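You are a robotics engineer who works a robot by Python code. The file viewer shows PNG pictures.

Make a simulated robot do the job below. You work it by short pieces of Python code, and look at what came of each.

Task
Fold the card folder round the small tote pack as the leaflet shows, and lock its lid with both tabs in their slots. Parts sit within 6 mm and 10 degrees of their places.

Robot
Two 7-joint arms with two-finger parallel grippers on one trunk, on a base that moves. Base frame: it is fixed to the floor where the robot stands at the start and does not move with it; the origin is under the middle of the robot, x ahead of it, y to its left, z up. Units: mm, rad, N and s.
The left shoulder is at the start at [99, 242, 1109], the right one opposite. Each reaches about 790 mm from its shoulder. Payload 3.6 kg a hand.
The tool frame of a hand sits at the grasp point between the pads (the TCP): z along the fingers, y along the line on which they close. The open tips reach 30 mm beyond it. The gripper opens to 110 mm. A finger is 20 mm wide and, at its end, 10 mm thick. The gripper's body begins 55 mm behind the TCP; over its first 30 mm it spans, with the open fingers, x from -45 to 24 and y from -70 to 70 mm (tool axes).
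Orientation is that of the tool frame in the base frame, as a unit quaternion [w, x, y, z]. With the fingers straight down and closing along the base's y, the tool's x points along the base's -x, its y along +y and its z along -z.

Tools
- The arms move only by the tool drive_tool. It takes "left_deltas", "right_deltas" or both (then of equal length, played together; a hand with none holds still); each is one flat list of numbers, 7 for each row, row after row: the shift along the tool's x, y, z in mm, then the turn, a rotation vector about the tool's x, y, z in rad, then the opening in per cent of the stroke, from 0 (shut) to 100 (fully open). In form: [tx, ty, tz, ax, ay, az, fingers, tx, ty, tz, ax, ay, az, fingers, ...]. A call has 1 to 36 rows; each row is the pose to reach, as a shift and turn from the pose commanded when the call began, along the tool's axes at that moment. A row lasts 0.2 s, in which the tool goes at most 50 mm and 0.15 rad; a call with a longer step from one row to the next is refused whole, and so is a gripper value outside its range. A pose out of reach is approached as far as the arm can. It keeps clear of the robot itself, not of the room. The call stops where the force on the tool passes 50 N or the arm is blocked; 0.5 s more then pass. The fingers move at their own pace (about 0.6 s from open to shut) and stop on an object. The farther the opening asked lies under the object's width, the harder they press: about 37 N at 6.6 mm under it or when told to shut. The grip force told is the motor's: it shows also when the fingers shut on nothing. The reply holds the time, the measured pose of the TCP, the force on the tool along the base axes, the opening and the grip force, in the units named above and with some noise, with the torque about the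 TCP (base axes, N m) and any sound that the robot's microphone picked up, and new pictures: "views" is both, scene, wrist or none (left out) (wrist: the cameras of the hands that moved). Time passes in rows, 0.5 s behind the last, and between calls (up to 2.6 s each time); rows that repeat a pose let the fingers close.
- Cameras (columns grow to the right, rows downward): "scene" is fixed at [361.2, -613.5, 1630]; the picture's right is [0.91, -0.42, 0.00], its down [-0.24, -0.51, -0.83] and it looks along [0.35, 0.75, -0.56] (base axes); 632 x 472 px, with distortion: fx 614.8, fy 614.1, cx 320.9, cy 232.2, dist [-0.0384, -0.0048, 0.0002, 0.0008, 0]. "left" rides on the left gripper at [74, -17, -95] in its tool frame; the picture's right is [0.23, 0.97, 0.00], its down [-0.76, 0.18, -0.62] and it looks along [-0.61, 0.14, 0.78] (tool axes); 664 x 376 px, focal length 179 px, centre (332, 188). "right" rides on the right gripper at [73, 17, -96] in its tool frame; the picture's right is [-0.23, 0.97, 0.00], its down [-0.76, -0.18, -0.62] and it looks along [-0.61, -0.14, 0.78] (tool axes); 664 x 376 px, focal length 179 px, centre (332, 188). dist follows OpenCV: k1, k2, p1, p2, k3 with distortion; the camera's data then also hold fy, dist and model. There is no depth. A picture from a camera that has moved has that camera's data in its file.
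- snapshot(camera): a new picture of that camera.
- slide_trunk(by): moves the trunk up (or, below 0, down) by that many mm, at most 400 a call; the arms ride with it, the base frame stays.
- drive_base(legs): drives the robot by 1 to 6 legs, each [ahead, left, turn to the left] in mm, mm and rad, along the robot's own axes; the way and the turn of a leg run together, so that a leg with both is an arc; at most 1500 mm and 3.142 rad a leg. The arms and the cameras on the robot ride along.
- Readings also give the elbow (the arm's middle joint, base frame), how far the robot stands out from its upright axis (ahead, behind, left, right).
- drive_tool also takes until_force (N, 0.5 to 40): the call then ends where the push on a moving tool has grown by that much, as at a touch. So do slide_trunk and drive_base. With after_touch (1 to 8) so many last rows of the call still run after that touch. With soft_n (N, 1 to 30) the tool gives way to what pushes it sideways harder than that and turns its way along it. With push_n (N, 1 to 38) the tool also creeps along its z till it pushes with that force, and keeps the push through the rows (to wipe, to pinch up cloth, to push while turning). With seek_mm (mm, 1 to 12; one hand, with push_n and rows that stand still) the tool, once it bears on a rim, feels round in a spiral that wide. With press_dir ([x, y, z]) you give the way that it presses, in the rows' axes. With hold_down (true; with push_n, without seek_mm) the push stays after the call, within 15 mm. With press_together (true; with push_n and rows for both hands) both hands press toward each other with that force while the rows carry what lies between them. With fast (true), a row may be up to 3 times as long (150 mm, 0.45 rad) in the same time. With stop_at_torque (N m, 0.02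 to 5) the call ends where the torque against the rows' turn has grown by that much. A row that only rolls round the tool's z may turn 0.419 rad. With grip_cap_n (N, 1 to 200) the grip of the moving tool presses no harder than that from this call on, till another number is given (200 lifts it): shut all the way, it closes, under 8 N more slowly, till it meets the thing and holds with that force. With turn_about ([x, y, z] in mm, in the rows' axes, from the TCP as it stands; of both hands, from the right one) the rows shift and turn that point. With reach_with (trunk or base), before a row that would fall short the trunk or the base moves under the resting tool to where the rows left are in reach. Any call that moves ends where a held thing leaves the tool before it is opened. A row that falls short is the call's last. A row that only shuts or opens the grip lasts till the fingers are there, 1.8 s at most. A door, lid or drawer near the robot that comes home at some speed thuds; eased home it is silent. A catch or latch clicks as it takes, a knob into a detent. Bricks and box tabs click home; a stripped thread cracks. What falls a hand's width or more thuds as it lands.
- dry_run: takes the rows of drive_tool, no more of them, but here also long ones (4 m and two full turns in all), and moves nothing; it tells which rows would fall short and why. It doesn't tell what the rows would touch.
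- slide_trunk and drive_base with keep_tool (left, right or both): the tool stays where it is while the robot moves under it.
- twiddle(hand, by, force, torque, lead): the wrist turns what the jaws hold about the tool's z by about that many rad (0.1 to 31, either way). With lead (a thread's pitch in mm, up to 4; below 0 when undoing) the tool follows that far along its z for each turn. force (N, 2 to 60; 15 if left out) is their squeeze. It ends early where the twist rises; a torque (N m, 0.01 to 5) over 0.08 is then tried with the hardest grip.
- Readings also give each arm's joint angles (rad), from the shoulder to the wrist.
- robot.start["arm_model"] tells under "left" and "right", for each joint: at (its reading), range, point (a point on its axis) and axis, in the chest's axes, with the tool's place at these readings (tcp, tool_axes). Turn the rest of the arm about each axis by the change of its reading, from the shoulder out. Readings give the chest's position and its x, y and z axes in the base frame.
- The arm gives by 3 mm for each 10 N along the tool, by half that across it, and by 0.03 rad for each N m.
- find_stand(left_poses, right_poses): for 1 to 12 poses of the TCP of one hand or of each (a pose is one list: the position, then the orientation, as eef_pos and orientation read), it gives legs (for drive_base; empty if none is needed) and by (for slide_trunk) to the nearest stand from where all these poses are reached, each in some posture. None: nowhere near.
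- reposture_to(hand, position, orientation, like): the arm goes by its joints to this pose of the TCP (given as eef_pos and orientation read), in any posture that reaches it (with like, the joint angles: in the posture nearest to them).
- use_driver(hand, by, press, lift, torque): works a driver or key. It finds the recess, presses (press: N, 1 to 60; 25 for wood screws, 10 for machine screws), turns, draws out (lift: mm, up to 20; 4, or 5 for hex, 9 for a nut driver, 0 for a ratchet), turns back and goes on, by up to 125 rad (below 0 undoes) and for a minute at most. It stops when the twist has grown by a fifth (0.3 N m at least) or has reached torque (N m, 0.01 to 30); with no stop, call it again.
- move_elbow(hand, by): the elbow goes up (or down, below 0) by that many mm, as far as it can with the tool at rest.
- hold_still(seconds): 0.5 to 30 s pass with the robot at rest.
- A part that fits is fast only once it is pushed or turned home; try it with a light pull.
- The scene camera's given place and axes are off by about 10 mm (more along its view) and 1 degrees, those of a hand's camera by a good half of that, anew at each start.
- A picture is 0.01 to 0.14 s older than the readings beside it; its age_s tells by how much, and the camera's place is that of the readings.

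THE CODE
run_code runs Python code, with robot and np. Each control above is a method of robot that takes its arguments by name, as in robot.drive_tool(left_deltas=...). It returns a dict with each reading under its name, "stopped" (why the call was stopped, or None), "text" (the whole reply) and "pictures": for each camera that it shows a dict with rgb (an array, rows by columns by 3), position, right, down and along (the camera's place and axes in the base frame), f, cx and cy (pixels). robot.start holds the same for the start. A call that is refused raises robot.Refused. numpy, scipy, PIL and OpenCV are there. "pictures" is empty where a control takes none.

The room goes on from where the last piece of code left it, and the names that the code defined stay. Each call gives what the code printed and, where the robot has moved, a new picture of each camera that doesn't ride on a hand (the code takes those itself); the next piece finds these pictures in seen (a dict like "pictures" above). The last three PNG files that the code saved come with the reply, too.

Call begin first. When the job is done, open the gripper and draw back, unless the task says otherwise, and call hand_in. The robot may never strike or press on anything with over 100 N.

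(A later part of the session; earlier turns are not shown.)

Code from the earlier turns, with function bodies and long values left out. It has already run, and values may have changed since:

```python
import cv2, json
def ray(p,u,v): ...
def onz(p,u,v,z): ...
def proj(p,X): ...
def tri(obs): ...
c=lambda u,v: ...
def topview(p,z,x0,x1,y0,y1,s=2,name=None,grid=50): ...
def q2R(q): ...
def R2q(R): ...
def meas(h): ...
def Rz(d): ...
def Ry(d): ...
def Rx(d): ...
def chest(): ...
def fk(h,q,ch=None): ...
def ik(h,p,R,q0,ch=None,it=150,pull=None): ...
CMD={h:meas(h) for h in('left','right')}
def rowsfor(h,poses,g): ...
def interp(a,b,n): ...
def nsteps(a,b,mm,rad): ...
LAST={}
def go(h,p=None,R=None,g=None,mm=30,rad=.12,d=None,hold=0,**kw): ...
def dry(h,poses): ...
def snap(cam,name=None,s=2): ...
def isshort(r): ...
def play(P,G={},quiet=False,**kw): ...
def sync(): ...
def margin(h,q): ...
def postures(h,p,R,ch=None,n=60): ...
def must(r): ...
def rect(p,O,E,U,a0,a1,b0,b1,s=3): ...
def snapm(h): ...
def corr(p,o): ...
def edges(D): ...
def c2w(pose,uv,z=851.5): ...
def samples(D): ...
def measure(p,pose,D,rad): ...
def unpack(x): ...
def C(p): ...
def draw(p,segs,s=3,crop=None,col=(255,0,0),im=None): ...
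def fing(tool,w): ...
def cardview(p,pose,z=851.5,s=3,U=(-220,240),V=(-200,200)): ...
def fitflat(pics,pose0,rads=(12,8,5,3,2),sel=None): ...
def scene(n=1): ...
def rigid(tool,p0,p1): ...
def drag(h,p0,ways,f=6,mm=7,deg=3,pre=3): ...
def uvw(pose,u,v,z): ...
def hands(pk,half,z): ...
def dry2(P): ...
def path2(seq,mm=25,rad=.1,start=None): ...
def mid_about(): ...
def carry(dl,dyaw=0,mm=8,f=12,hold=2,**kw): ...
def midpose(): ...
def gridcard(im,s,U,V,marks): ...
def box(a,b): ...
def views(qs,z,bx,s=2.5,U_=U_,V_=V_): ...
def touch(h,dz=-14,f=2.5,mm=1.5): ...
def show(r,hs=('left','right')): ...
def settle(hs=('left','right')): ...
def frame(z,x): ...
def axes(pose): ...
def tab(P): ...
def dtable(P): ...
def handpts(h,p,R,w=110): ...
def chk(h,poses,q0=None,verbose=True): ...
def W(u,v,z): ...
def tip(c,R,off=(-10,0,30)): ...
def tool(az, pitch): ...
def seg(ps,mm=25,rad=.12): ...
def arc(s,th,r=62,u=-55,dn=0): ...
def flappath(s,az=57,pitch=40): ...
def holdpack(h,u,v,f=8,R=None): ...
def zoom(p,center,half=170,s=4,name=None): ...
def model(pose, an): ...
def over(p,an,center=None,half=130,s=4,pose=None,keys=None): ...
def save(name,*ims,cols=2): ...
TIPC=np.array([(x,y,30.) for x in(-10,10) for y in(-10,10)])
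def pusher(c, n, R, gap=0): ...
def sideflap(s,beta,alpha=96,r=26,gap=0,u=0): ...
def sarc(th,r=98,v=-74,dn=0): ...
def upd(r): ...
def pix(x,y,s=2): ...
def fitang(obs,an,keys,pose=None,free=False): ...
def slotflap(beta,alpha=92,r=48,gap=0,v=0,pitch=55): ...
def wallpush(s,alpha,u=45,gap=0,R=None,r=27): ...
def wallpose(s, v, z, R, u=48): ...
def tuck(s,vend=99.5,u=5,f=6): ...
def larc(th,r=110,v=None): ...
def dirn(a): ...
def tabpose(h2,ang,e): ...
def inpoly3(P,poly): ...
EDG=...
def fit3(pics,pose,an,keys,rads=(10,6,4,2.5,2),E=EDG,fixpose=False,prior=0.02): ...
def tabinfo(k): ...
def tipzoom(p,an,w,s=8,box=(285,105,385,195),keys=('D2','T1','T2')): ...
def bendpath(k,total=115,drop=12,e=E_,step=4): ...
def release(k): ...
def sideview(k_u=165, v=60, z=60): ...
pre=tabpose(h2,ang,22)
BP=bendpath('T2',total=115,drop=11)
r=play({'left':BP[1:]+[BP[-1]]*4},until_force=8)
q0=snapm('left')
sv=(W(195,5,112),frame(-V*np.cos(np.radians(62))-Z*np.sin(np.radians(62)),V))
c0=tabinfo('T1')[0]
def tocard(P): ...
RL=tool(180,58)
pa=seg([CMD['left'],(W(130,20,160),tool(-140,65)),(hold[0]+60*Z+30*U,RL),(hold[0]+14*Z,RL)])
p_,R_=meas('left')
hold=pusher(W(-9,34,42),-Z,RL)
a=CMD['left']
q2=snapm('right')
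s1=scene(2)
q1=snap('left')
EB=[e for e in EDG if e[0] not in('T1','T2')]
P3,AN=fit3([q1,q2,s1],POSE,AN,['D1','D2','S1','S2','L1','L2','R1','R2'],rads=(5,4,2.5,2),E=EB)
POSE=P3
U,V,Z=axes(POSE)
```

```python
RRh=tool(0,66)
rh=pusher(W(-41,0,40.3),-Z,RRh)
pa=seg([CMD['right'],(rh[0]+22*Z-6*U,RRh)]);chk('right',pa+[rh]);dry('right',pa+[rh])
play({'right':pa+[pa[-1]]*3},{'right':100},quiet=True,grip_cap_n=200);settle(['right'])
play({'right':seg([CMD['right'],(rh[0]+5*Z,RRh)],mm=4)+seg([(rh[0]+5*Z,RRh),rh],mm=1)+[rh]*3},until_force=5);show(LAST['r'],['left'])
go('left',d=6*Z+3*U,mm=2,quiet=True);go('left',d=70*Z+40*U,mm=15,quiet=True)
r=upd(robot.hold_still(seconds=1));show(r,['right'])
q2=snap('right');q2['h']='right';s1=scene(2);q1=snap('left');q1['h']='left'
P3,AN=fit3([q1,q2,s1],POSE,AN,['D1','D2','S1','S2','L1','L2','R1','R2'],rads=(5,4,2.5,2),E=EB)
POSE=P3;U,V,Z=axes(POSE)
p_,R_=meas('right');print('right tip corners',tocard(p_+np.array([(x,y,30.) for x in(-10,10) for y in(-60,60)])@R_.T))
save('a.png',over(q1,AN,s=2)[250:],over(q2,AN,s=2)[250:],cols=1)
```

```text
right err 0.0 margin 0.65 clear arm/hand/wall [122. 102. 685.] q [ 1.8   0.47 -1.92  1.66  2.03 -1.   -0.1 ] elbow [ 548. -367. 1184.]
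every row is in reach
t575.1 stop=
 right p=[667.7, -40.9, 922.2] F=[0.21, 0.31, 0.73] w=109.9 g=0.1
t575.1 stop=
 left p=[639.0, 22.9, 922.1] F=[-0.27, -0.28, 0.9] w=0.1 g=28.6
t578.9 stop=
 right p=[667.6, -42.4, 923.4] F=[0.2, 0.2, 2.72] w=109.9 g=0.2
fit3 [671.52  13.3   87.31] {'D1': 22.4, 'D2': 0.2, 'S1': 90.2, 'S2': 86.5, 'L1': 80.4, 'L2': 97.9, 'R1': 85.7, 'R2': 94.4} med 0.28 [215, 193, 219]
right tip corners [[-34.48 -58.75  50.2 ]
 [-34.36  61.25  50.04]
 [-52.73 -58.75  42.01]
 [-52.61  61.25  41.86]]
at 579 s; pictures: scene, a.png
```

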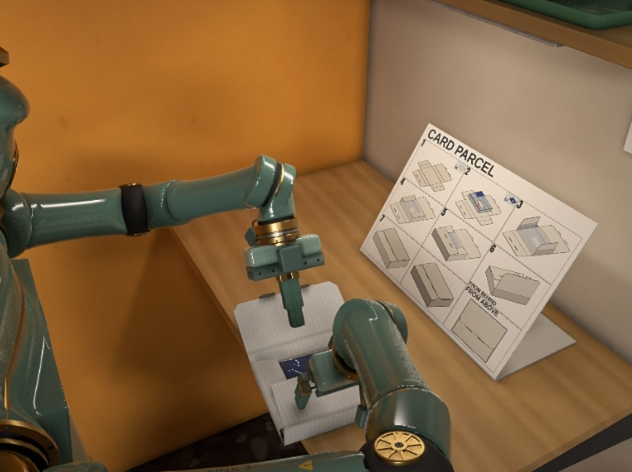

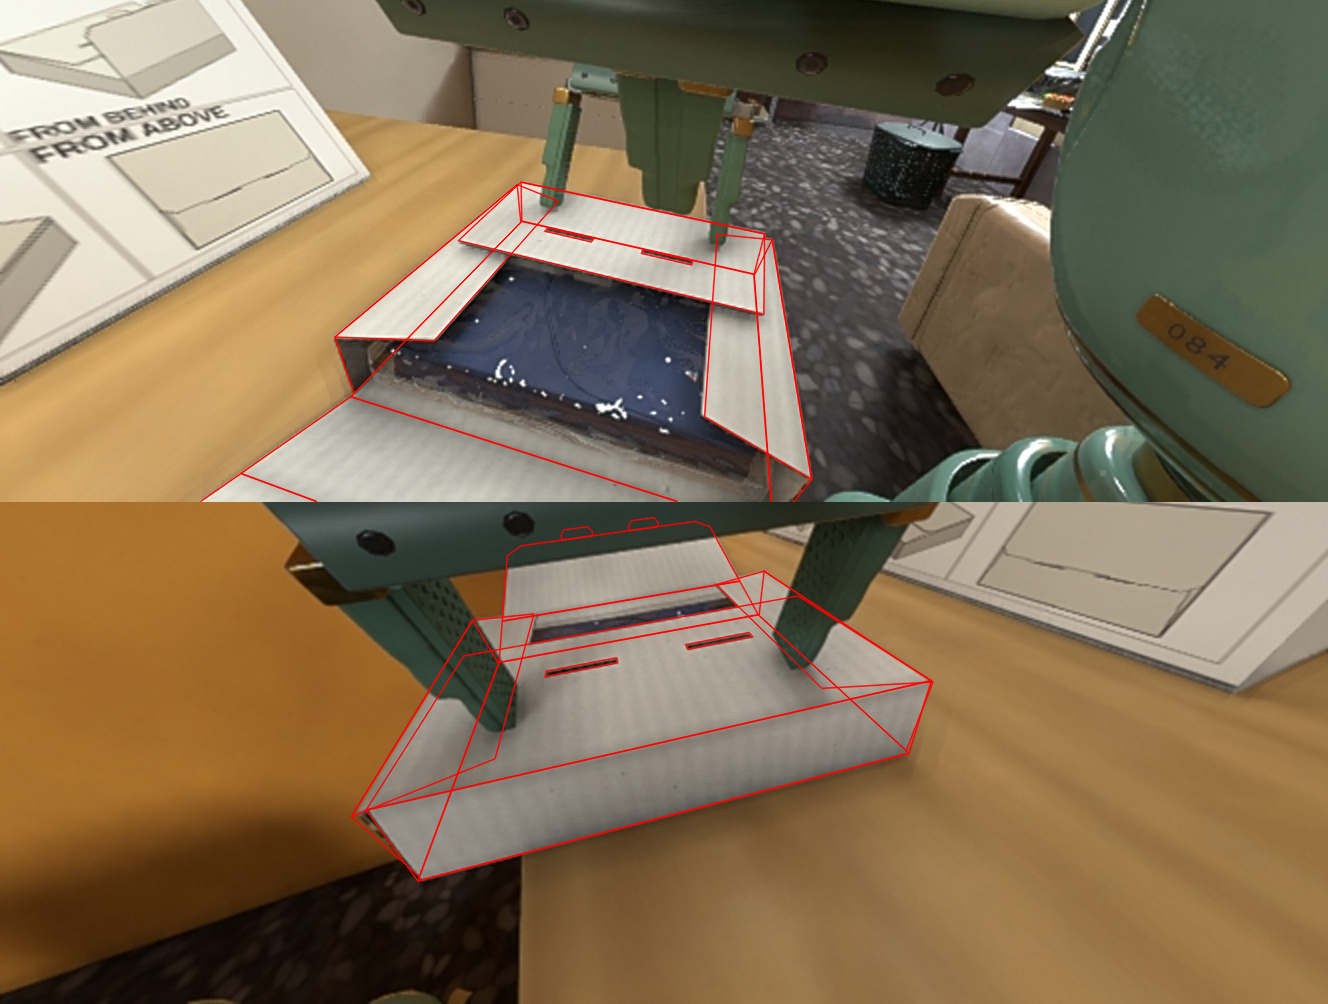

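```python
def lidpush(beta,alpha,r=72,gap=0,pitch=None,v=0):
    if pitch is None: pitch=np.interp(beta,[60,150],[35,50])
    h1=W(73.8,v,1)+40.5*dirn(alpha);return pusher(h1+r*dirn(beta),dirn(beta+90),tool(180,pitch),gap+1)
st=lidpush(22,22,r=80,gap=12);far=(st[0]+45*U+8*Z,st[1])
print(tocard(st[0]+TIPC@st[1].T))
pa=seg([CMD['left'],(W(200,0,150),tool(180,50)),(far[0]+75*Z+10*U,far[1]),far])
LB=[lidpush(b,np.interp(b,[22,38,108],[22,24,92]),r=np.interp(b,[22,50],[80,72])) for b in range(22,112,4)]
chk('left',pa+[st]+LB);dry('left',pa[::2]+[far,st]+LB[::2])
```

```text
[[188.31  10.    33.24]
 [188.31 -10.    33.24]
 [199.78  10.    16.86]
 [199.78 -10.    16.86]]
left err 0.3 margin 0.24 clear arm/hand/wall [ 55.   7. 169.] q [ 1.09  0.51 -0.76  1.55  2.17 -1.76 -0.37] elbow [ 444.  364. 1021.]
every row is in reach
at 579 s; pictures: scene
```

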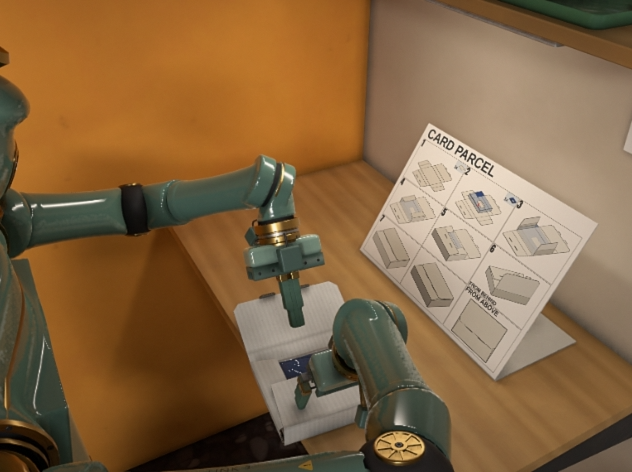

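```python
def lidpush(beta,alpha,r=72,gap=0,pitch=None,v=0):
    if pitch is None: pitch=np.interp(beta,[60,150],[42,50])
    h1=W(73.8,v,1)+40.5*dirn(alpha);return pusher(h1+r*dirn(beta),dirn(beta+90),tool(180,pitch),gap+1)
st=lidpush(22,22,r=80,gap=11);far=(st[0]+45*U+8*Z,st[1])
pa=seg([CMD['left'],(W(200,0,150),tool(180,50)),(far[0]+75*Z+10*U,far[1])])
LB=[lidpush(b,np.interp(b,[22,38,108],[22,24,92]),r=np.interp(b,[22,50],[80,72])) for b in range(22,112,4)]
chk('left',pa+[far,st]+LB)
play({'left':pa},{'left':100},quiet=True);settle(['left'])
play({'left':seg([CMD['left'],far,st],mm=7)},until_force=3)
r=play({'left':seg([CMD['left'],LB[0]],mm=4)+LB[1:]+[LB[-1]]*3},until_force=5);show(r,['right'])
q2=snap('right');q2['h']='right';s1=scene(2);q1=snap('left');q1['h']='left'
AN.update(D1=92,D2=15)
P3,AN=fit3([q1,q2,s1],POSE,AN,['D1','D2','S1','S2','L1','L2','R1','R2'],rads=(8,5,4,2.5,2),E=EB)
save('a.png',over(q1,AN,s=2,pose=P3)[250:],over(q2,AN,s=2,pose=P3)[250:],cols=1)
save('b.png',over(s1,AN,W(40,0,70),100,s=4,pose=P3))
```

```text
left err 0.2 margin 0.32 clear arm/hand/wall [ 70.  26. 165.] q [ 1.11  0.5  -0.77  1.56  2.15 -1.8  -0.31] elbow [ 448.  362. 1026.]
t587.2 stop=
 left p=[681.9, 227.4, 895.7] F=[0.2, -0.7, 0.0] w=110.3 g=0.1
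t595.2 stop=
 left p=[674.6, 86.0, 981.0] F=[0.02, 1.86, 0.07] w=110.2 g=0.1
t595.2 stop=
 right p=[667.6, -42.4, 923.2] F=[0.26, -0.39, 2.14] w=109.9 g=0.1
fit3 [671.75  12.71  87.24] {'D1': 89.5, 'D2': 22.3, 'S1': 92.1, 'S2': 85.5, 'L1': 81.6, 'L2': 98.9, 'R1': 86.5, 'R2': 93.1} med 0.29 [69, 173, 184]
at 595 s; pictures: scene, a.png, b.png
```

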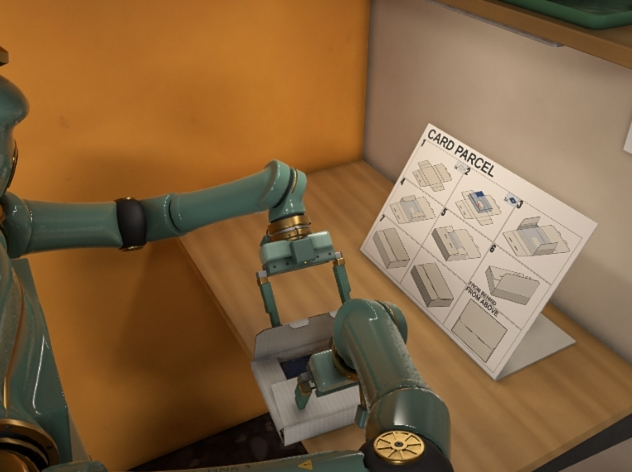

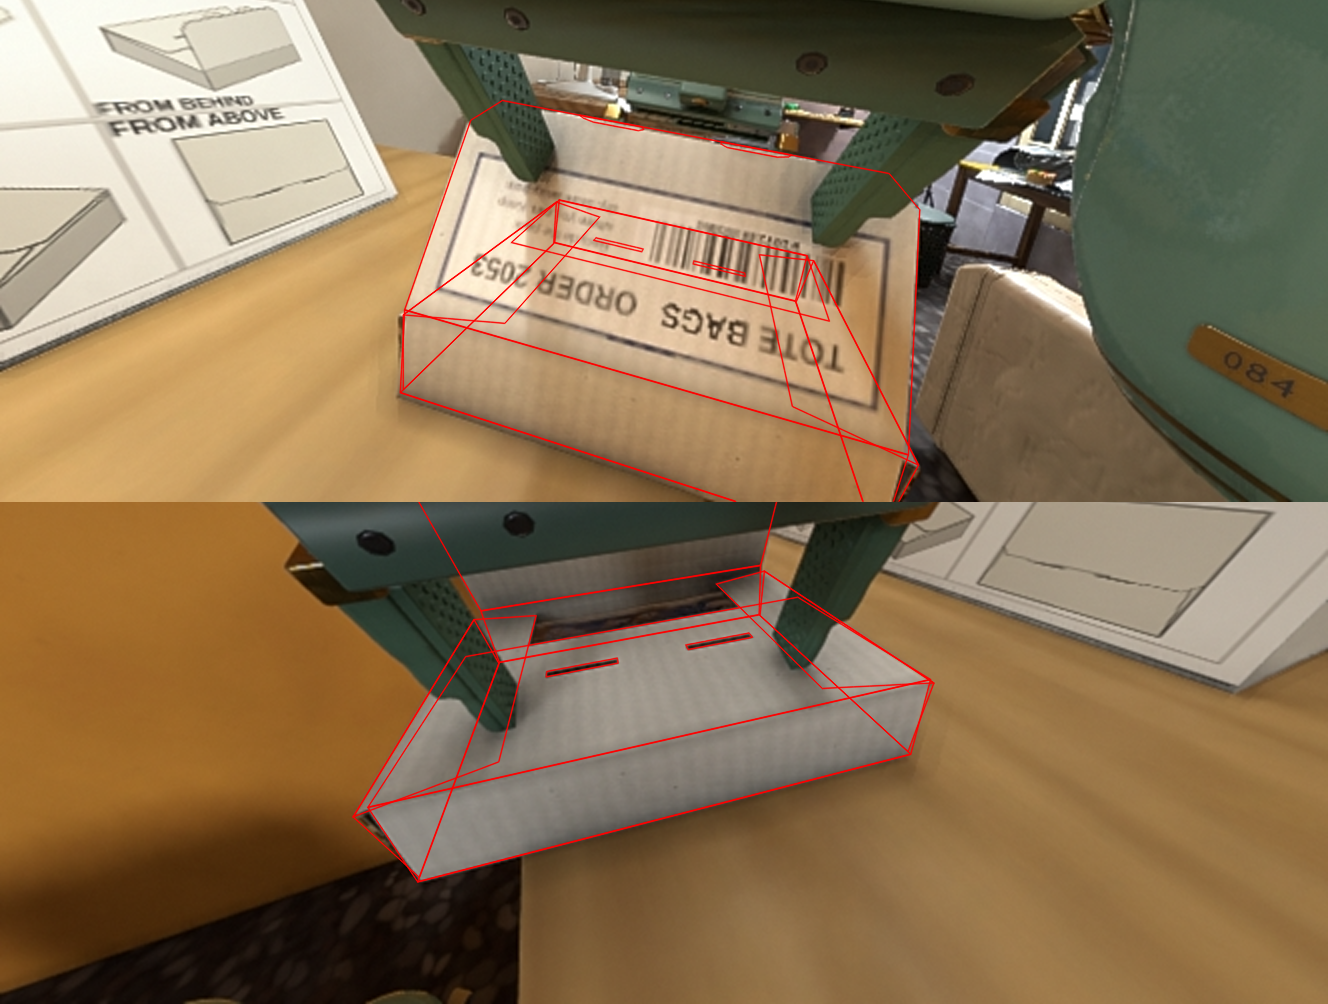

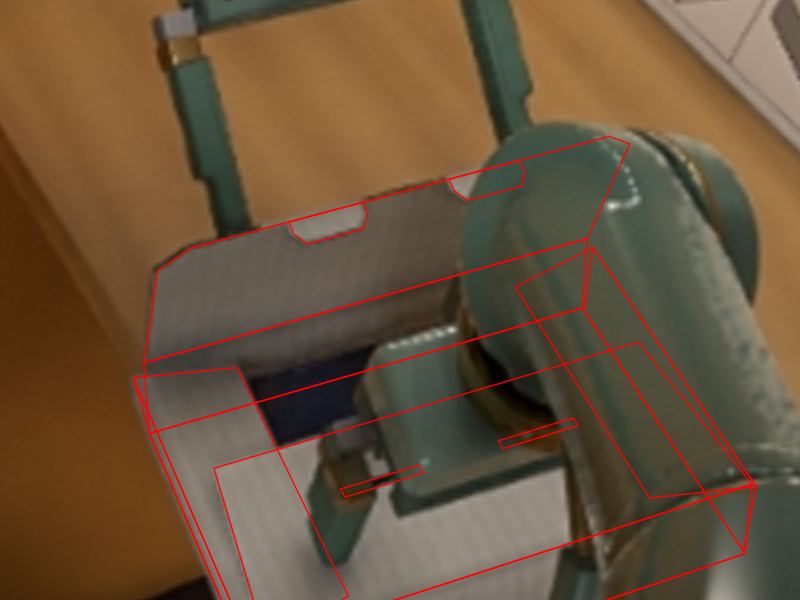

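```python
POSE=P3;U,V,Z=axes(POSE)
LB=[lidpush(b,91) for b in range(113,169,3)]
chk('left',LB);dry('left',LB)
r=play({'left':LB+[LB[-1]]*3},until_force=5);show(r,['right'])
def look(keys=('D1','D2','S1','S2','L1','L2','R1','R2'),rads=(5,4,2.5,2),n=3):
    global q1,q2,s1,AN,P3
    qs=[snap('right') for i in range(n)];q2=qs[0];q2['rgb']=np.mean([q['rgb'] for q in qs],0).astype(np.uint8);q2['h']='right';s1=scene(n);q1=snap('left');q1['h']='left'
    if keys: P3,AN=fit3([q1,q2,s1],POSE,AN,list(keys),rads=rads,E=EB)
AN.update(D1=91,D2=76);look()
def tabgap(an,pose):
    M=model(pose,an);print('tab tip',tocard((M['T1'][2]+M['T1'][3])/2),'slot',tocard(M['slot1'].mean(0)))
tabgap(AN,P3)
def rcrop(q,an=None,s=6,box=(270,138,410,200)):
    im=cv2.resize(q['rgb'],None,fx=s,fy=s,interpolation=cv2.INTER_CUBIC) if an is None else over(q,an,s=s,pose=P3,keys=('D2','T1','T2','slot1','slot2','S2'))[::-1,::-1]
    return im[box[1]*s:box[3]*s,box[0]*s:box[2]*s][::-1,::-1]
save('a.png',rcrop(q2,None,9),rcrop(q2,AN,9),cols=1)
save('b.png',zoom(s1,W(-20,20,45),45,7),over(s1,AN,W(-20,20,45),45,s=7,pose=P3))
```

```text
left err 0.0 margin 0.72 clear arm/hand/wall [120.  82. 240.] q [ 1.06  0.38 -0.84  1.52  1.96 -1.73 -0.31] elbow [ 455.  324. 1005.]
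every row is in reach
t599.9 stop=
 left p=[672.7, 34.1, 933.5] F=[-0.25, 0.7, 1.07] w=110.2 g=0.1
t599.9 stop=
 right p=[667.6, -42.4, 923.3] F=[0.46, -0.69, 2.89] w=109.9 g=0.1
fit3 [672.47  11.92  86.87] {'D1': 92.6, 'D2': 75.8, 'S1': 92.8, 'S2': 83.8, 'L1': 74.4, 'L2': 98.9, 'R1': 86.5, 'R2': 93.1} med 0.26 [68, 142, 104]
tab tip [[-25.06  32.3   50.24]] slot [[-19.75  32.26  42.59]]
at 600 s; pictures: scene, a.png, b.png
```

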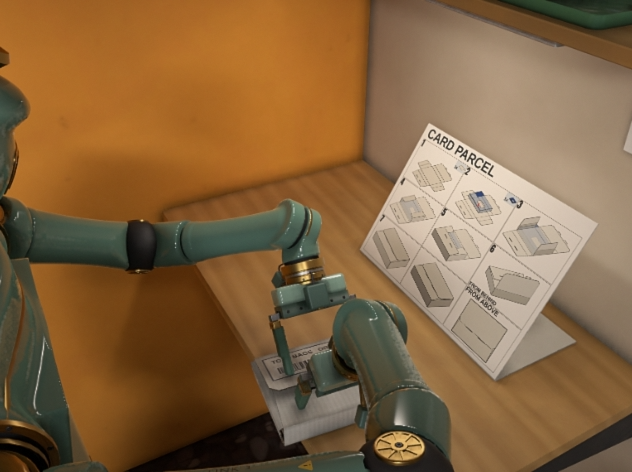

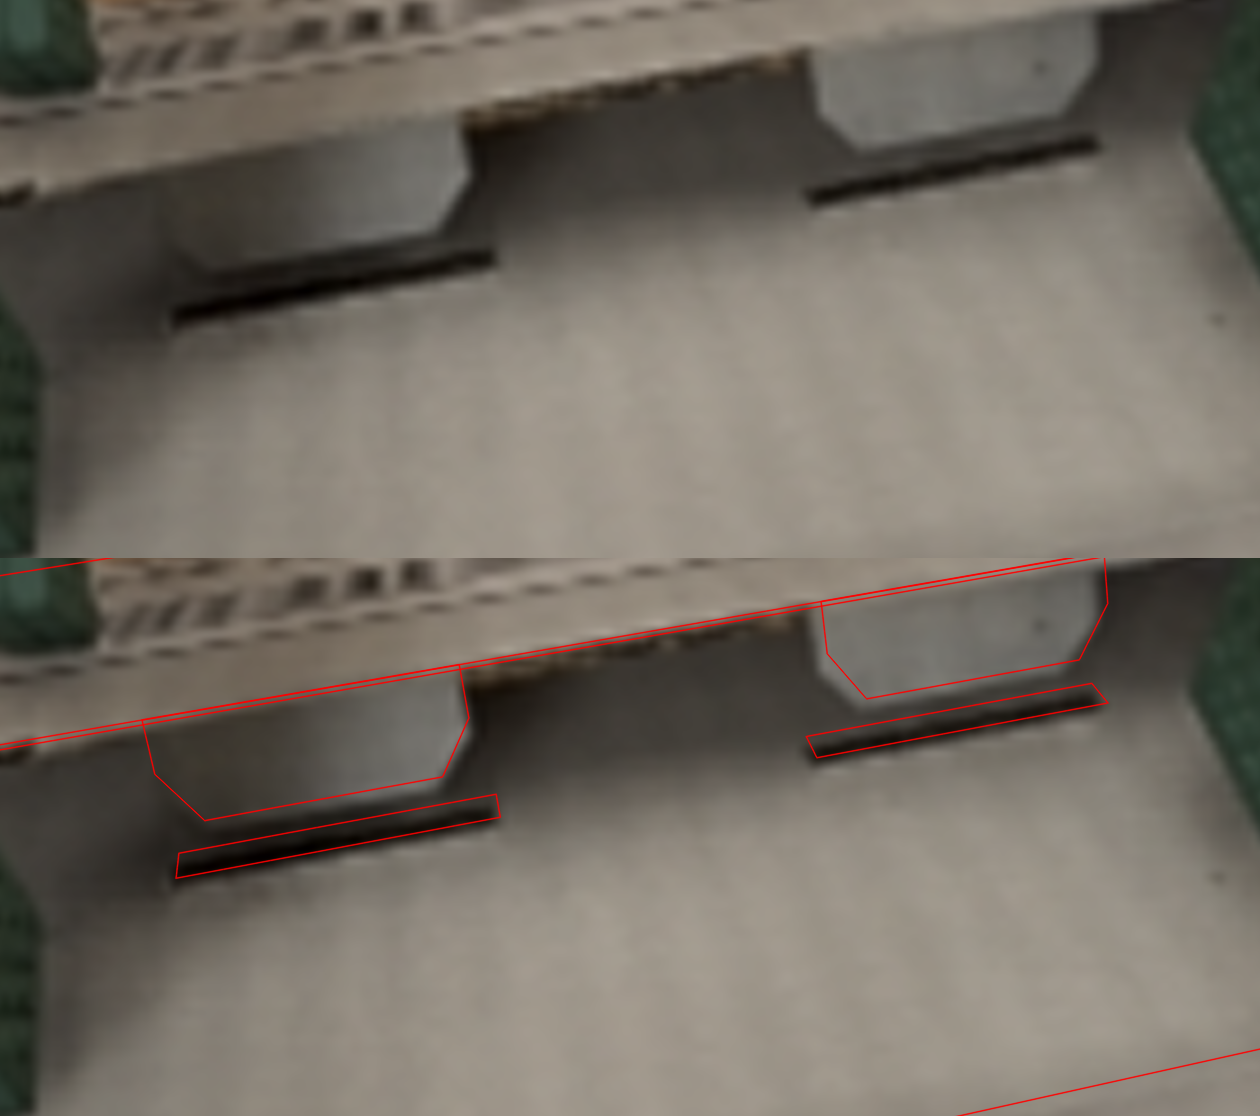

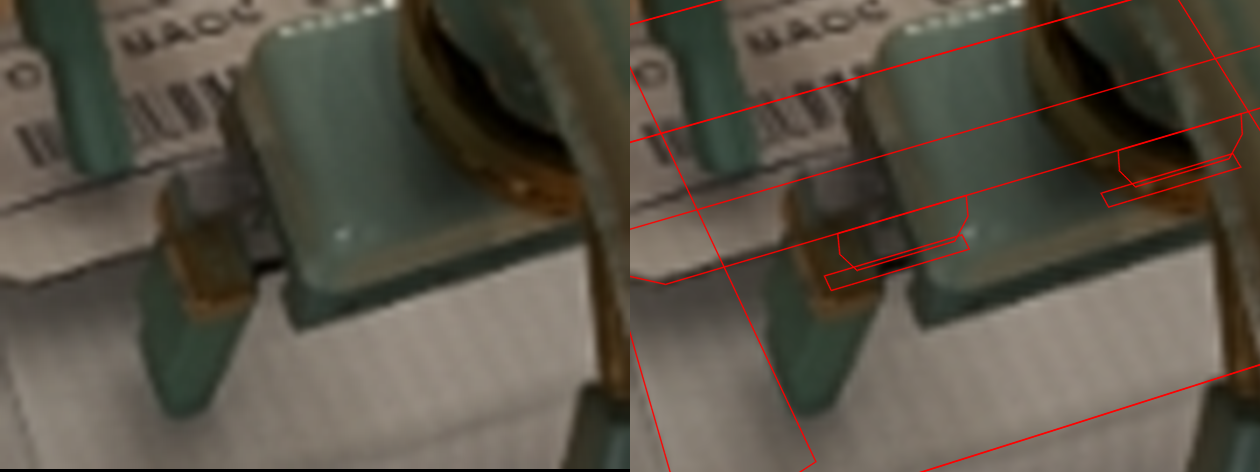

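```python
go('left',d=4.5*U-3*Z,mm=1,hold=3);show(LAST['r'],['right'])
AN.update(D1=87,D2=83,L1=82);look(keys=('D1','D2','S1','S2'));tabgap(AN,P3)
save('a.png',rcrop(q2,None,9),rcrop(q2,AN,9),cols=1)
save('b.png',over(q1,AN,s=2,pose=P3)[250:])
```

```text
t601.7 stop=
 left p=[672.0, 40.9, 932.7] F=[0.12, -0.8, 1.73] w=110.3 g=0.1
t601.7 stop=
 right p=[667.5, -42.4, 923.3] F=[0.12, -0.18, 2.73] w=109.9 g=0.1
fit3 [671.7   12.03  86.82] {'D1': 91.5, 'D2': 77.7, 'S1': 92.5, 'S2': 77.8} med 0.33 [71, 142, 122]
tab tip [[-24.3   33.09  48.92]] slot [[-20.51  33.06  48.36]]
at 602 s; pictures: scene, a.png, b.png
```

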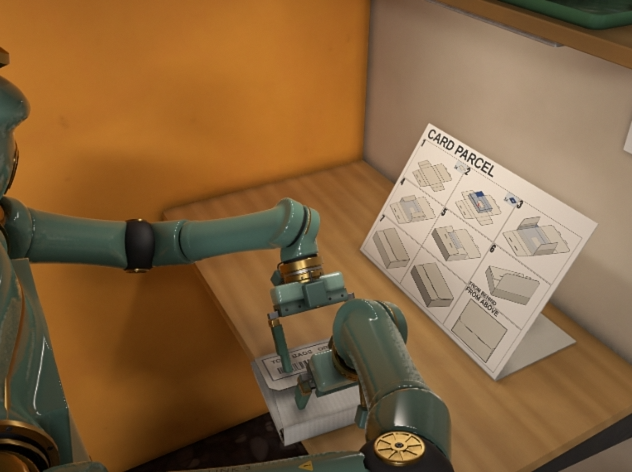

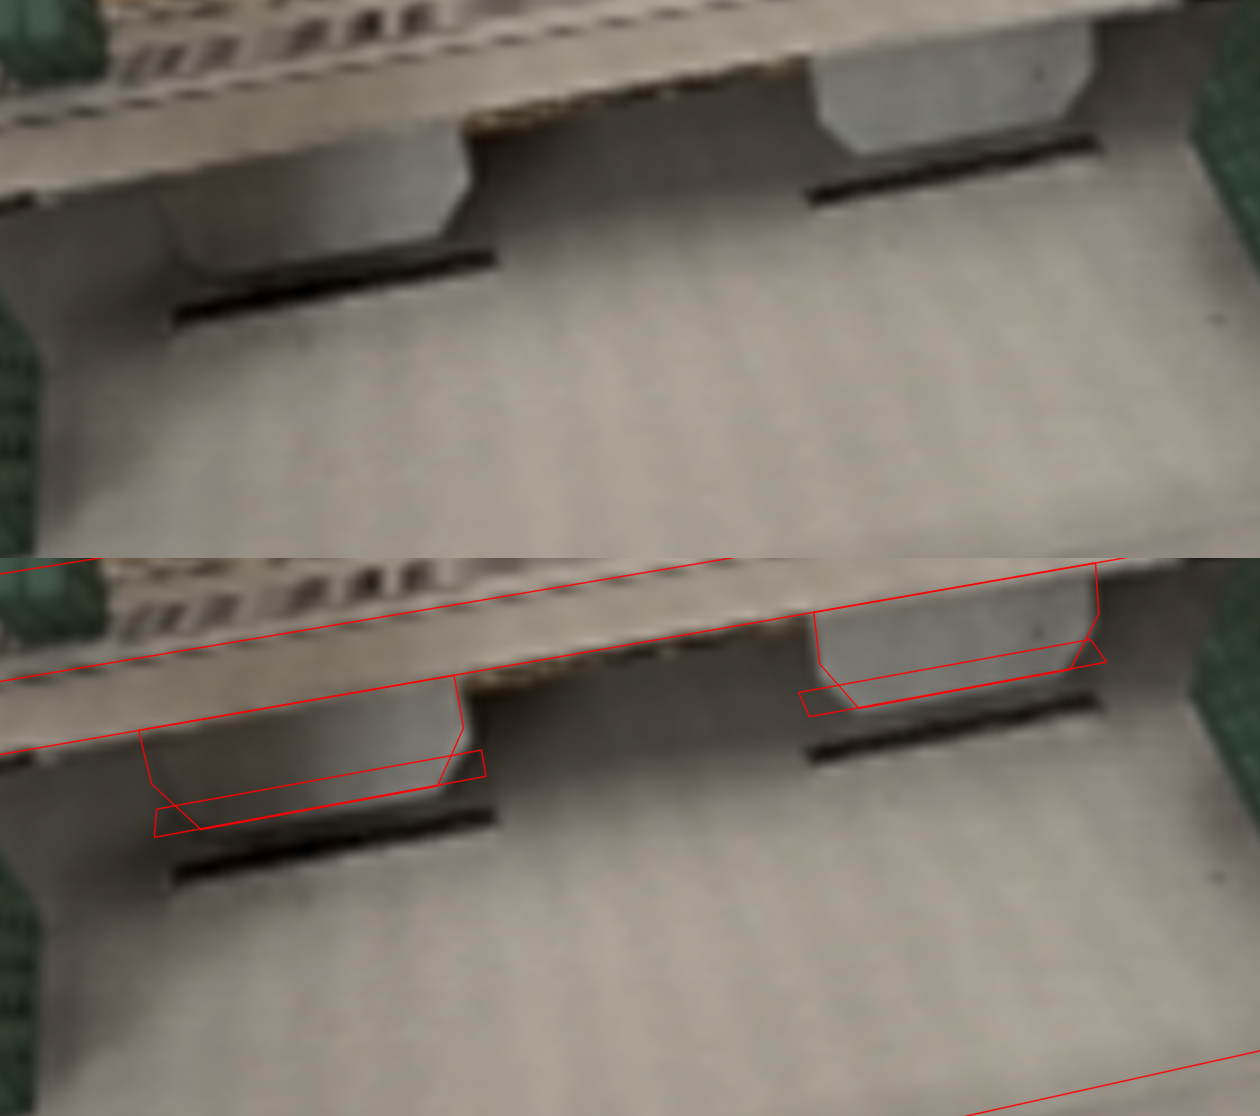

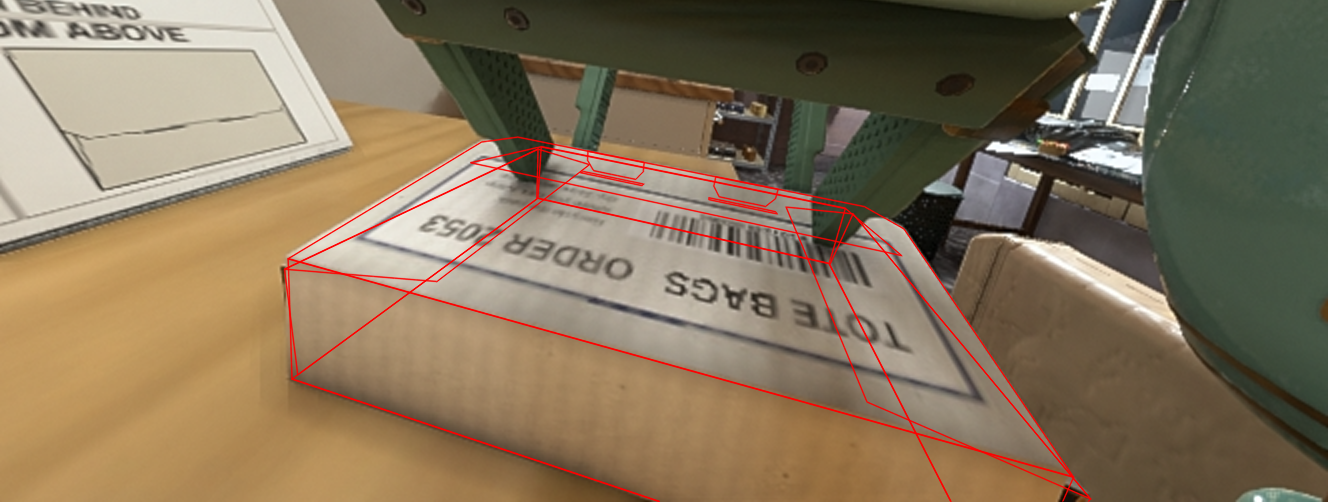

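```python
AN.update(S1=92.3,S2=84.5)
print(CMD['left'][0],meas('left')[0])
go('left',d=1*U-4.5*Z,mm=1,hold=3);show(LAST['r'],['right'])
look(keys=None)
save('a.png',rcrop(q2,None,9))
```

```text
[673.1   40.64 933.07] [672.   40.9 932.7]
t603.4 stop=
 left p=[672.6, 40.2, 929.4] F=[0.96, -1.02, 2.75] w=110.3 g=0.2
t603.4 stop=
 right p=[667.5, -42.3, 923.0] F=[0.26, 0.29, 1.84] w=109.9 g=0.0
at 603 s; pictures: scene, a.png
```

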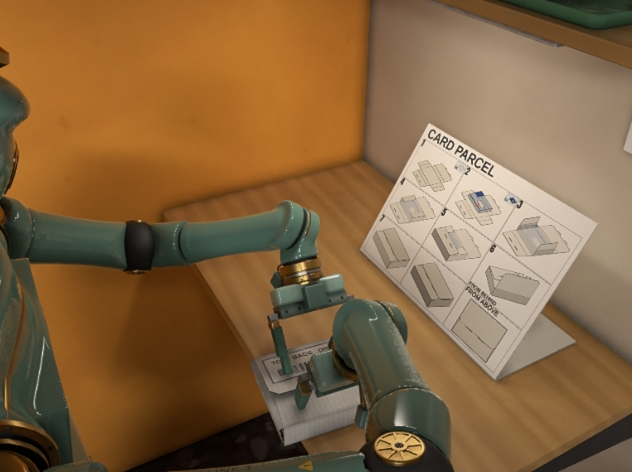

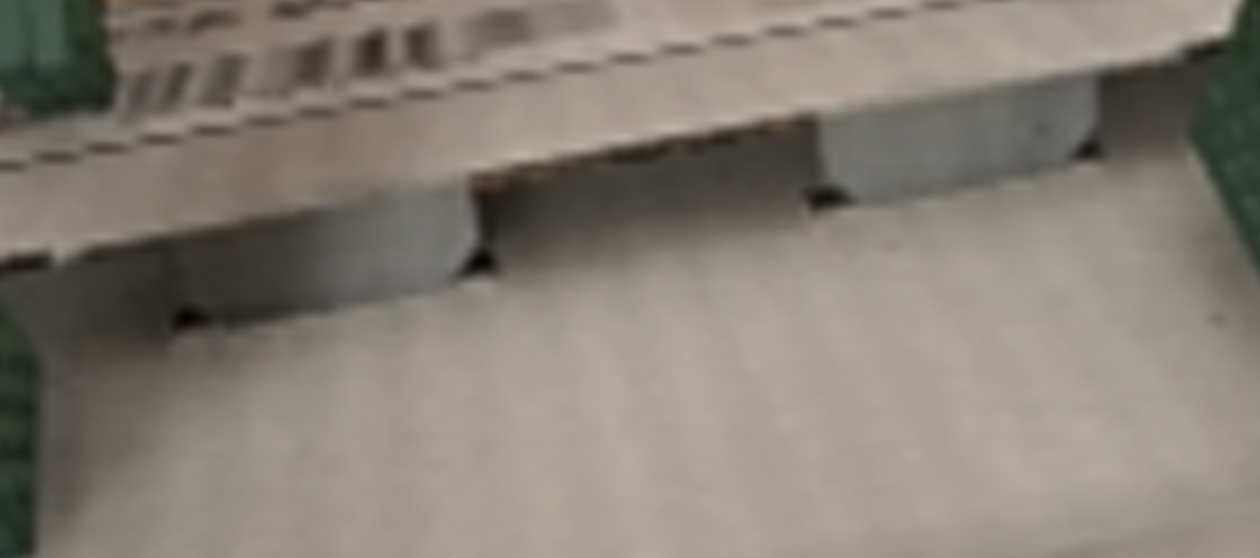

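```python
go('left',d=3*U,mm=.75,hold=3);show(LAST['r'],['right'])
look(keys=None)
save('a.png',rcrop(q2,None,9))
```

```text
t605.1 stop=
 left p=[672.4, 44.5, 928.6] F=[0.27, -0.93, 1.45] w=110.3 g=0.0
t605.1 stop=
 right p=[667.5, -42.4, 923.3] F=[0.22, 0.32, 2.1] w=110.0 g=0.0
at 605 s; pictures: scene, a.png
```

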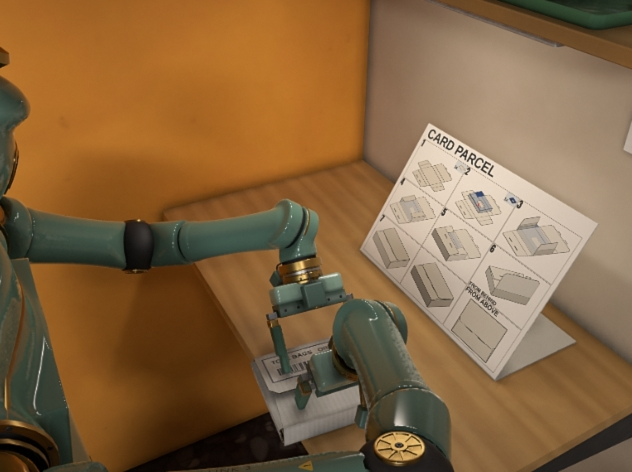

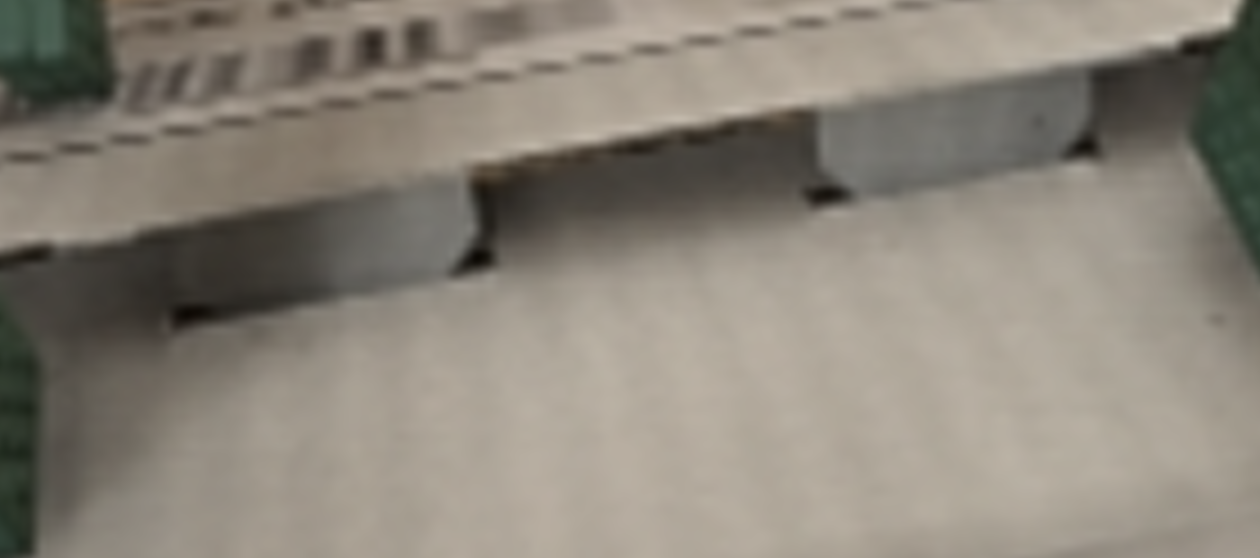

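```python
go('left',d=-3*Z+.5*U,mm=.75,hold=3);show(LAST['r'],['right'])
look(keys=None)
save('a.png',rcrop(q2,None,9))
```

```text
t606.8 stop=
 left p=[672.4, 45.6, 925.4] F=[-0.12, -0.11, 1.12] w=110.2 g=0.0
 !! heard: click, click
t606.8 stop=
 right p=[667.5, -42.4, 923.3] F=[0.09, -0.03, 2.9] w=109.9 g=0.0
 !! heard: click, click
at 607 s; pictures: scene, a.png
```

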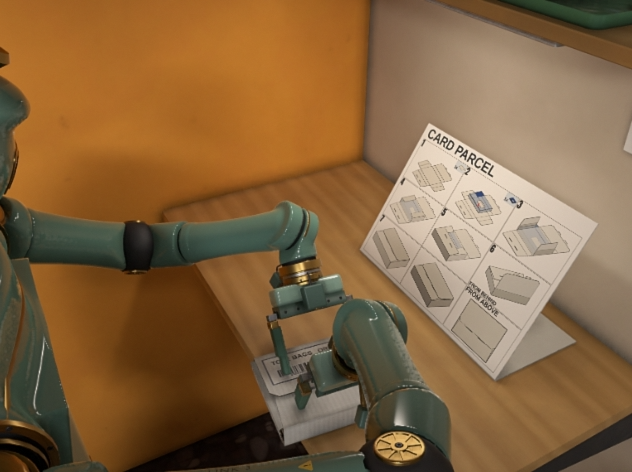

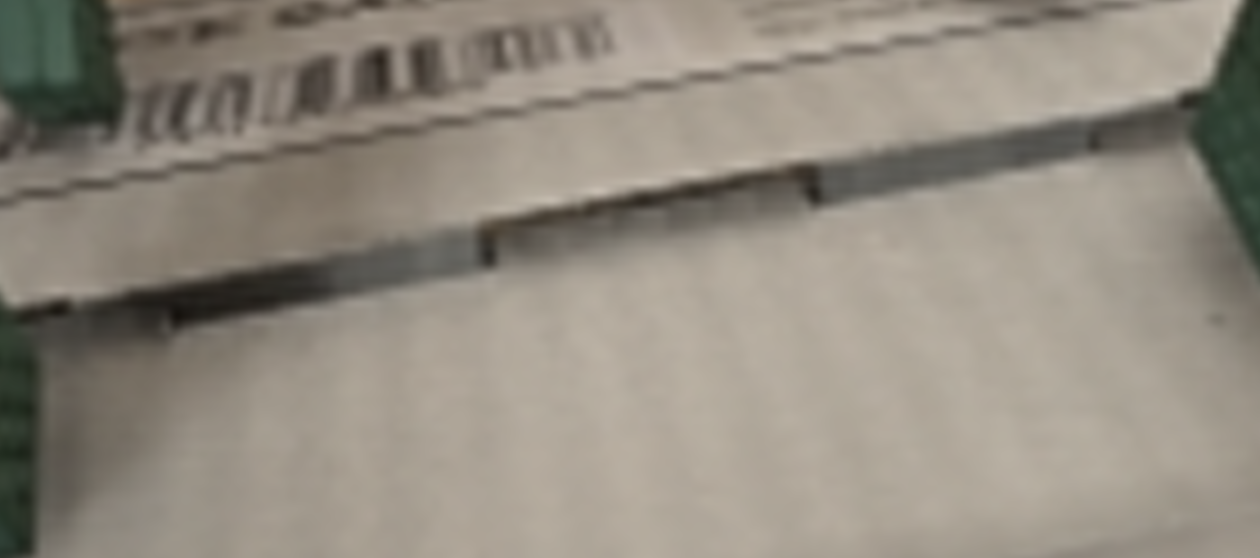

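```python
p_,R_=meas('left');print(tocard(p_+TIPC@R_.T)[2:])
go('left',d=-6*Z,mm=.6,hold=3,until_force=5)
r=upd(robot.hold_still(seconds=4));show(r)
p_,R_=meas('left');print(tocard(p_+TIPC@R_.T)[2:])
look(keys=None)
save('a.png',rcrop(q2,None,9))
```

```text
[[21.2  11.04 46.05]
 [21.12 -8.96 46.01]]
t608.9 stop=stopped in row 8 (left hand): the force on the tool changed by as much as w
 left p=[672.7, 45.3, 923.0] F=[0.7, -1.3, 1.9] w=110.3 g=0.4
t612.9 stop=
 left p=[672.5, 45.6, 923.0] F=[0.81, -0.55, 2.14] w=110.3 g=0.1
 right p=[667.4, -42.4, 922.9] F=[-0.55, -0.21, 1.39] w=109.9 g=0.2
[[21.13 10.89 43.67]
 [21.09 -9.11 43.64]]
at 613 s; pictures: scene, a.png
```

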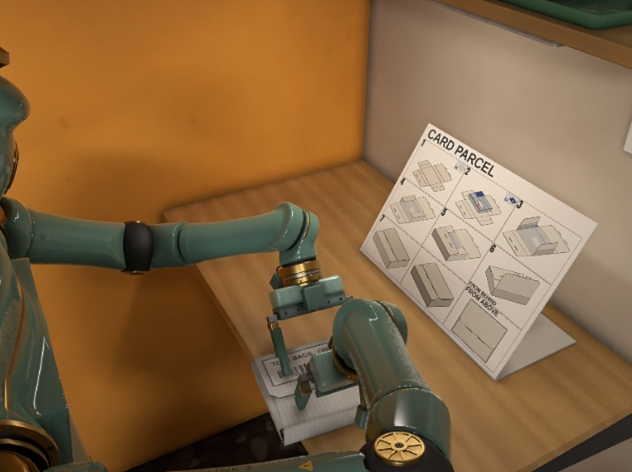

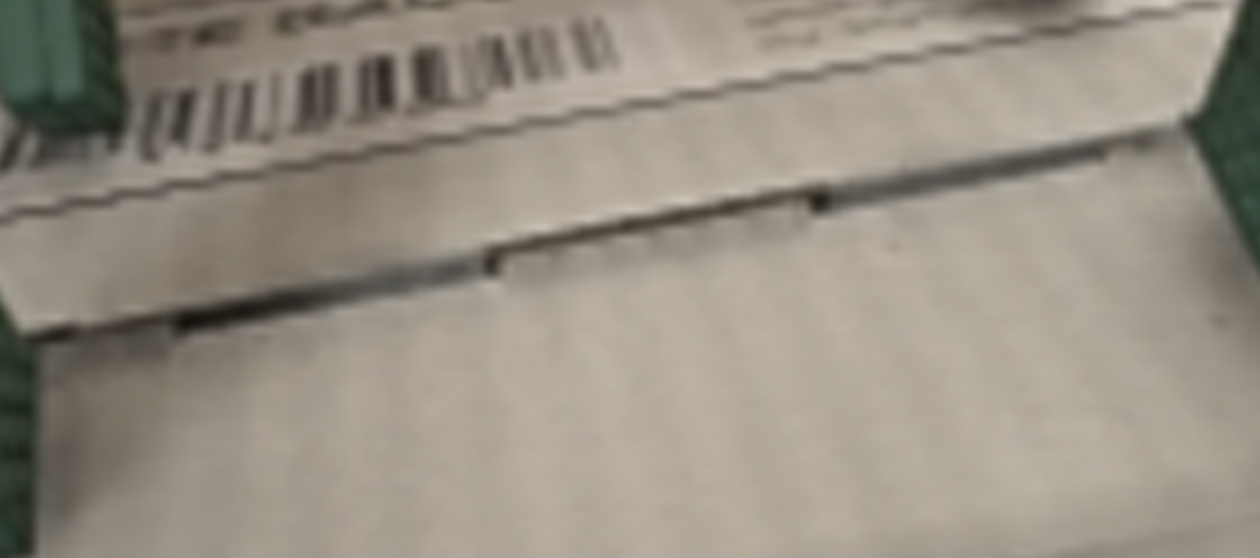

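```python
go('right',d=25*Z-6*U,mm=3,quiet=True,hold=1)
go('left',d=22*Z,mm=1.5,hold=4);show(LAST['r'],['right'])
go('left',d=40*Z+40*U,mm=10,quiet=True)
AN.update(D1=88,D2=88,S1=90,S2=84,L1=82,L2=95)
look(rads=(6,4,2.5,2))
save('a.png',over(q1,AN,s=2,pose=P3)[250:],cv2.resize(q2['rgb'],None,fx=2,fy=2,interpolation=cv2.INTER_CUBIC)[::-1,::-1][250:],cols=1)
```

```text
t618.9 stop=
 left p=[673.9, 43.2, 943.7] F=[-0.25, 0.31, 0.5] w=110.2 g=0.0
t618.9 stop=
 right p=[666.5, -49.2, 947.8] F=[-0.03, -0.04, -0.15] w=109.8 g=0.1
fit3 [671.25  12.33  86.77] {'D1': 99.9, 'D2': 70.6, 'S1': 70.6, 'S2': 91.6, 'L1': 72.5, 'L2': 68.9, 'R1': 70.9, 'R2': 87.6} med 0.25 [139, 106, 118]
at 621 s; pictures: scene, a.png
```

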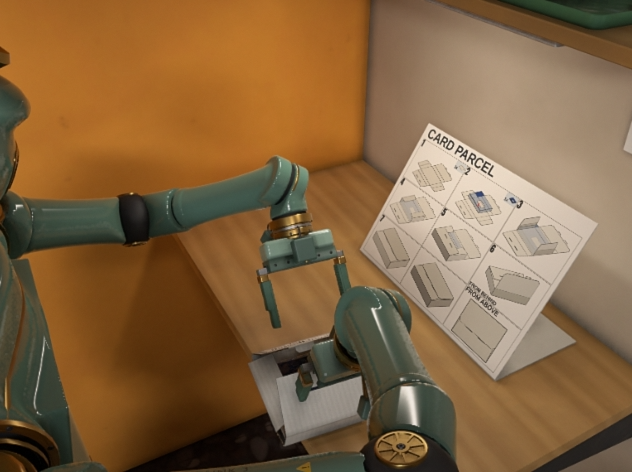

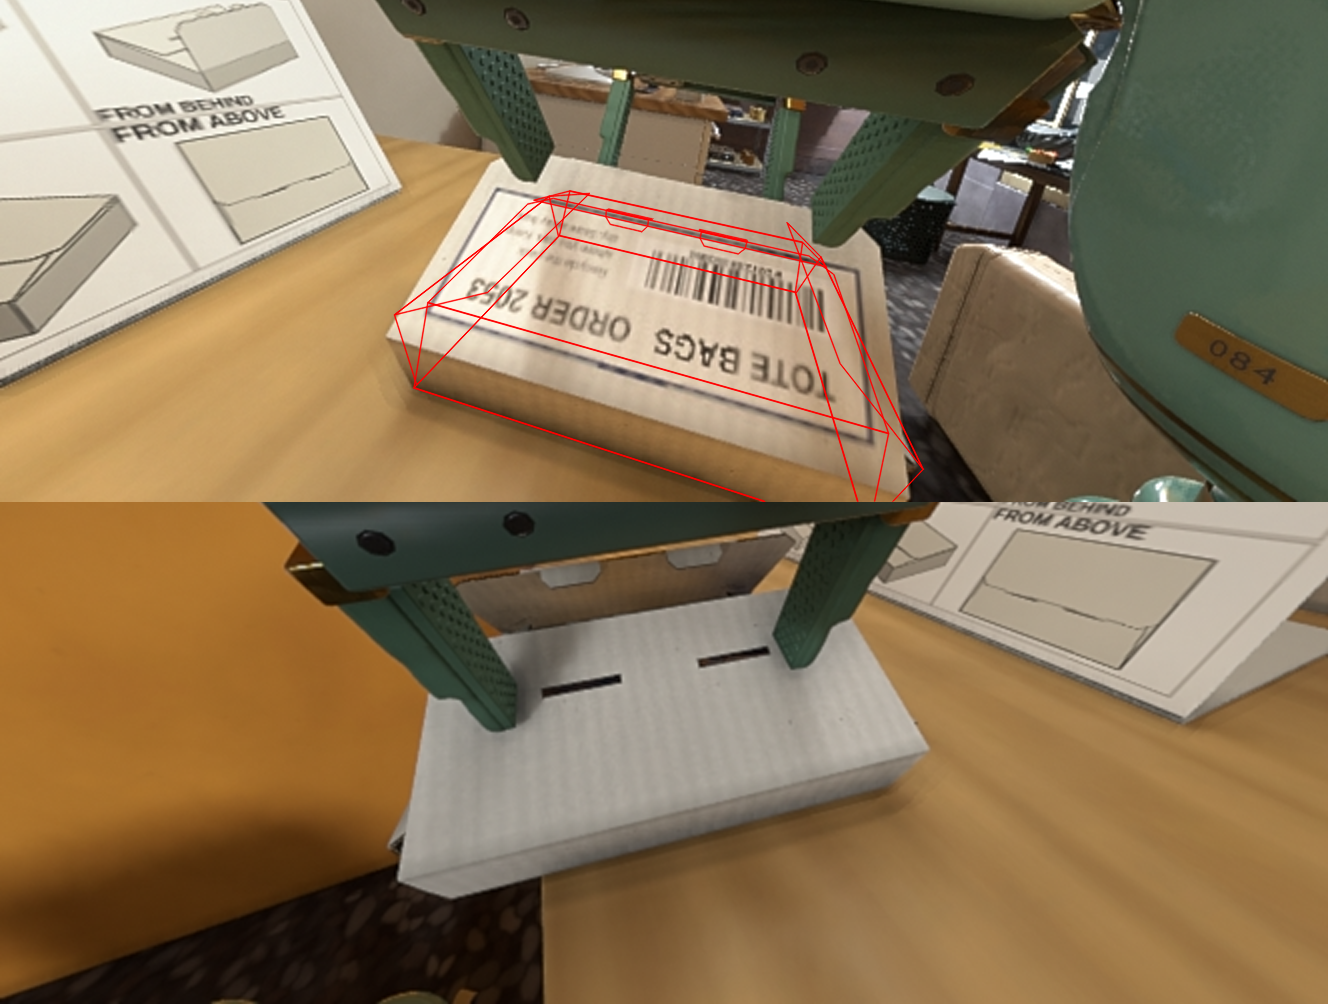

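```python
r=upd(robot.hold_still(seconds=1));show(r)
go('right',d=45*Z-45*U,mm=8,quiet=True)
go('left',W(95,150,175),frame(-V*np.cos(np.radians(55))-Z*np.sin(np.radians(55))-.35*U,V),quiet=True)
q1=snapm('left');q2=snap('right');q2['h']='right';s1=scene(3)
AN.update(D1=66,D2=64,S1=66,S2=64,L1=70,L2=72,R1=70,R2=70)
save('a.png',over(q1,AN,s=2)[250:],over(q2,AN,s=2)[250:],cols=1)
save('b.png',over(s1,AN,W(0,0,60),100,s=4))
```

```text
t621.5 stop=
 left p=[674.6, 85.7, 987.0] F=[0.07, -0.03, 0.09] w=110.3 g=0.0
 right p=[666.6, -49.3, 947.9] F=[0.03, -0.37, 0.59] w=109.8 g=0.0
t626.3 stop=
 left p=[549.2, 108.7, 1020.1] F=[0.5, 0.1, -0.3] w=110.3 g=0.2
 !! left hand out of reach, approached as far as the arm can: row 13 (row 13: joint 4 at its end (1 is at the shoulder); short by 14.0 mm and 0.122 rad)
Traceback (most recent call last):
  File "code96", line 4, in <module>
    go('left',W(95,150,175),frame(-V*np.cos(np.radians(55))-Z*np.sin(np.radians(55))-.35*U,V),quiet=True)
    ~~^^^^^^^^^^^^^^^^^^^^^^^^^^^^^^^^^^^^^^^^^^^^^^^^^^^^^^^^^^^^^^^^^^^^^^^^^^^^^^^^^^^^^^^^^^^^^^^^^^^
  File "code5", line 75, in go
    return play({h:interp(a,b,nsteps(a,b,mm,rad))+[b]*hold},{} if g is None else {h:g},**kw)
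  File "code8", line 28, in play
    if short: raise RuntimeError('short')
              ^^^^^^^^^^^^^^^^^^^^^^^^^^^
RuntimeError: short
at 626 s; pictures: scene
```

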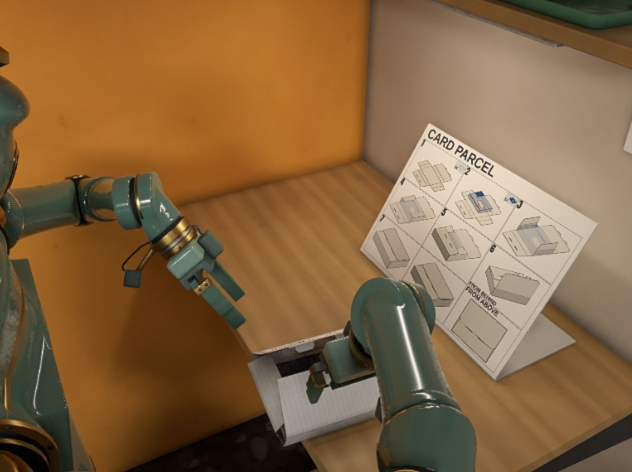

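```python
settle()
q1=snapm('left');q2=snap('right');q2['h']='right';s1=scene(3)
AN.update(D1=66,D2=66,S1=68,S2=72,L1=70,L2=72,R1=70,R2=72)
P3,AN=fit3([q1,q2,s1],POSE,AN,['D1','D2','S1','S2','L1','L2','R1','R2'],rads=(10,8,6,4,2.5,2),E=EB)
save('a.png',over(q1,AN,s=2,pose=P3)[250:],over(q2,AN,s=2,pose=P3)[250:],cols=1)
save('b.png',over(s1,AN,W(0,0,60),100,s=4,pose=P3))
```

```text
fit3 [673.06  11.95  86.62] {'D1': 71.5, 'D2': 65.5, 'S1': 69.6, 'S2': 68.4, 'L1': 72.4, 'L2': 70.5, 'R1': 75.1, 'R2': 119.0} med 0.29 [265, 204, 193]
at 627 s; pictures: scene, a.png, b.png
```

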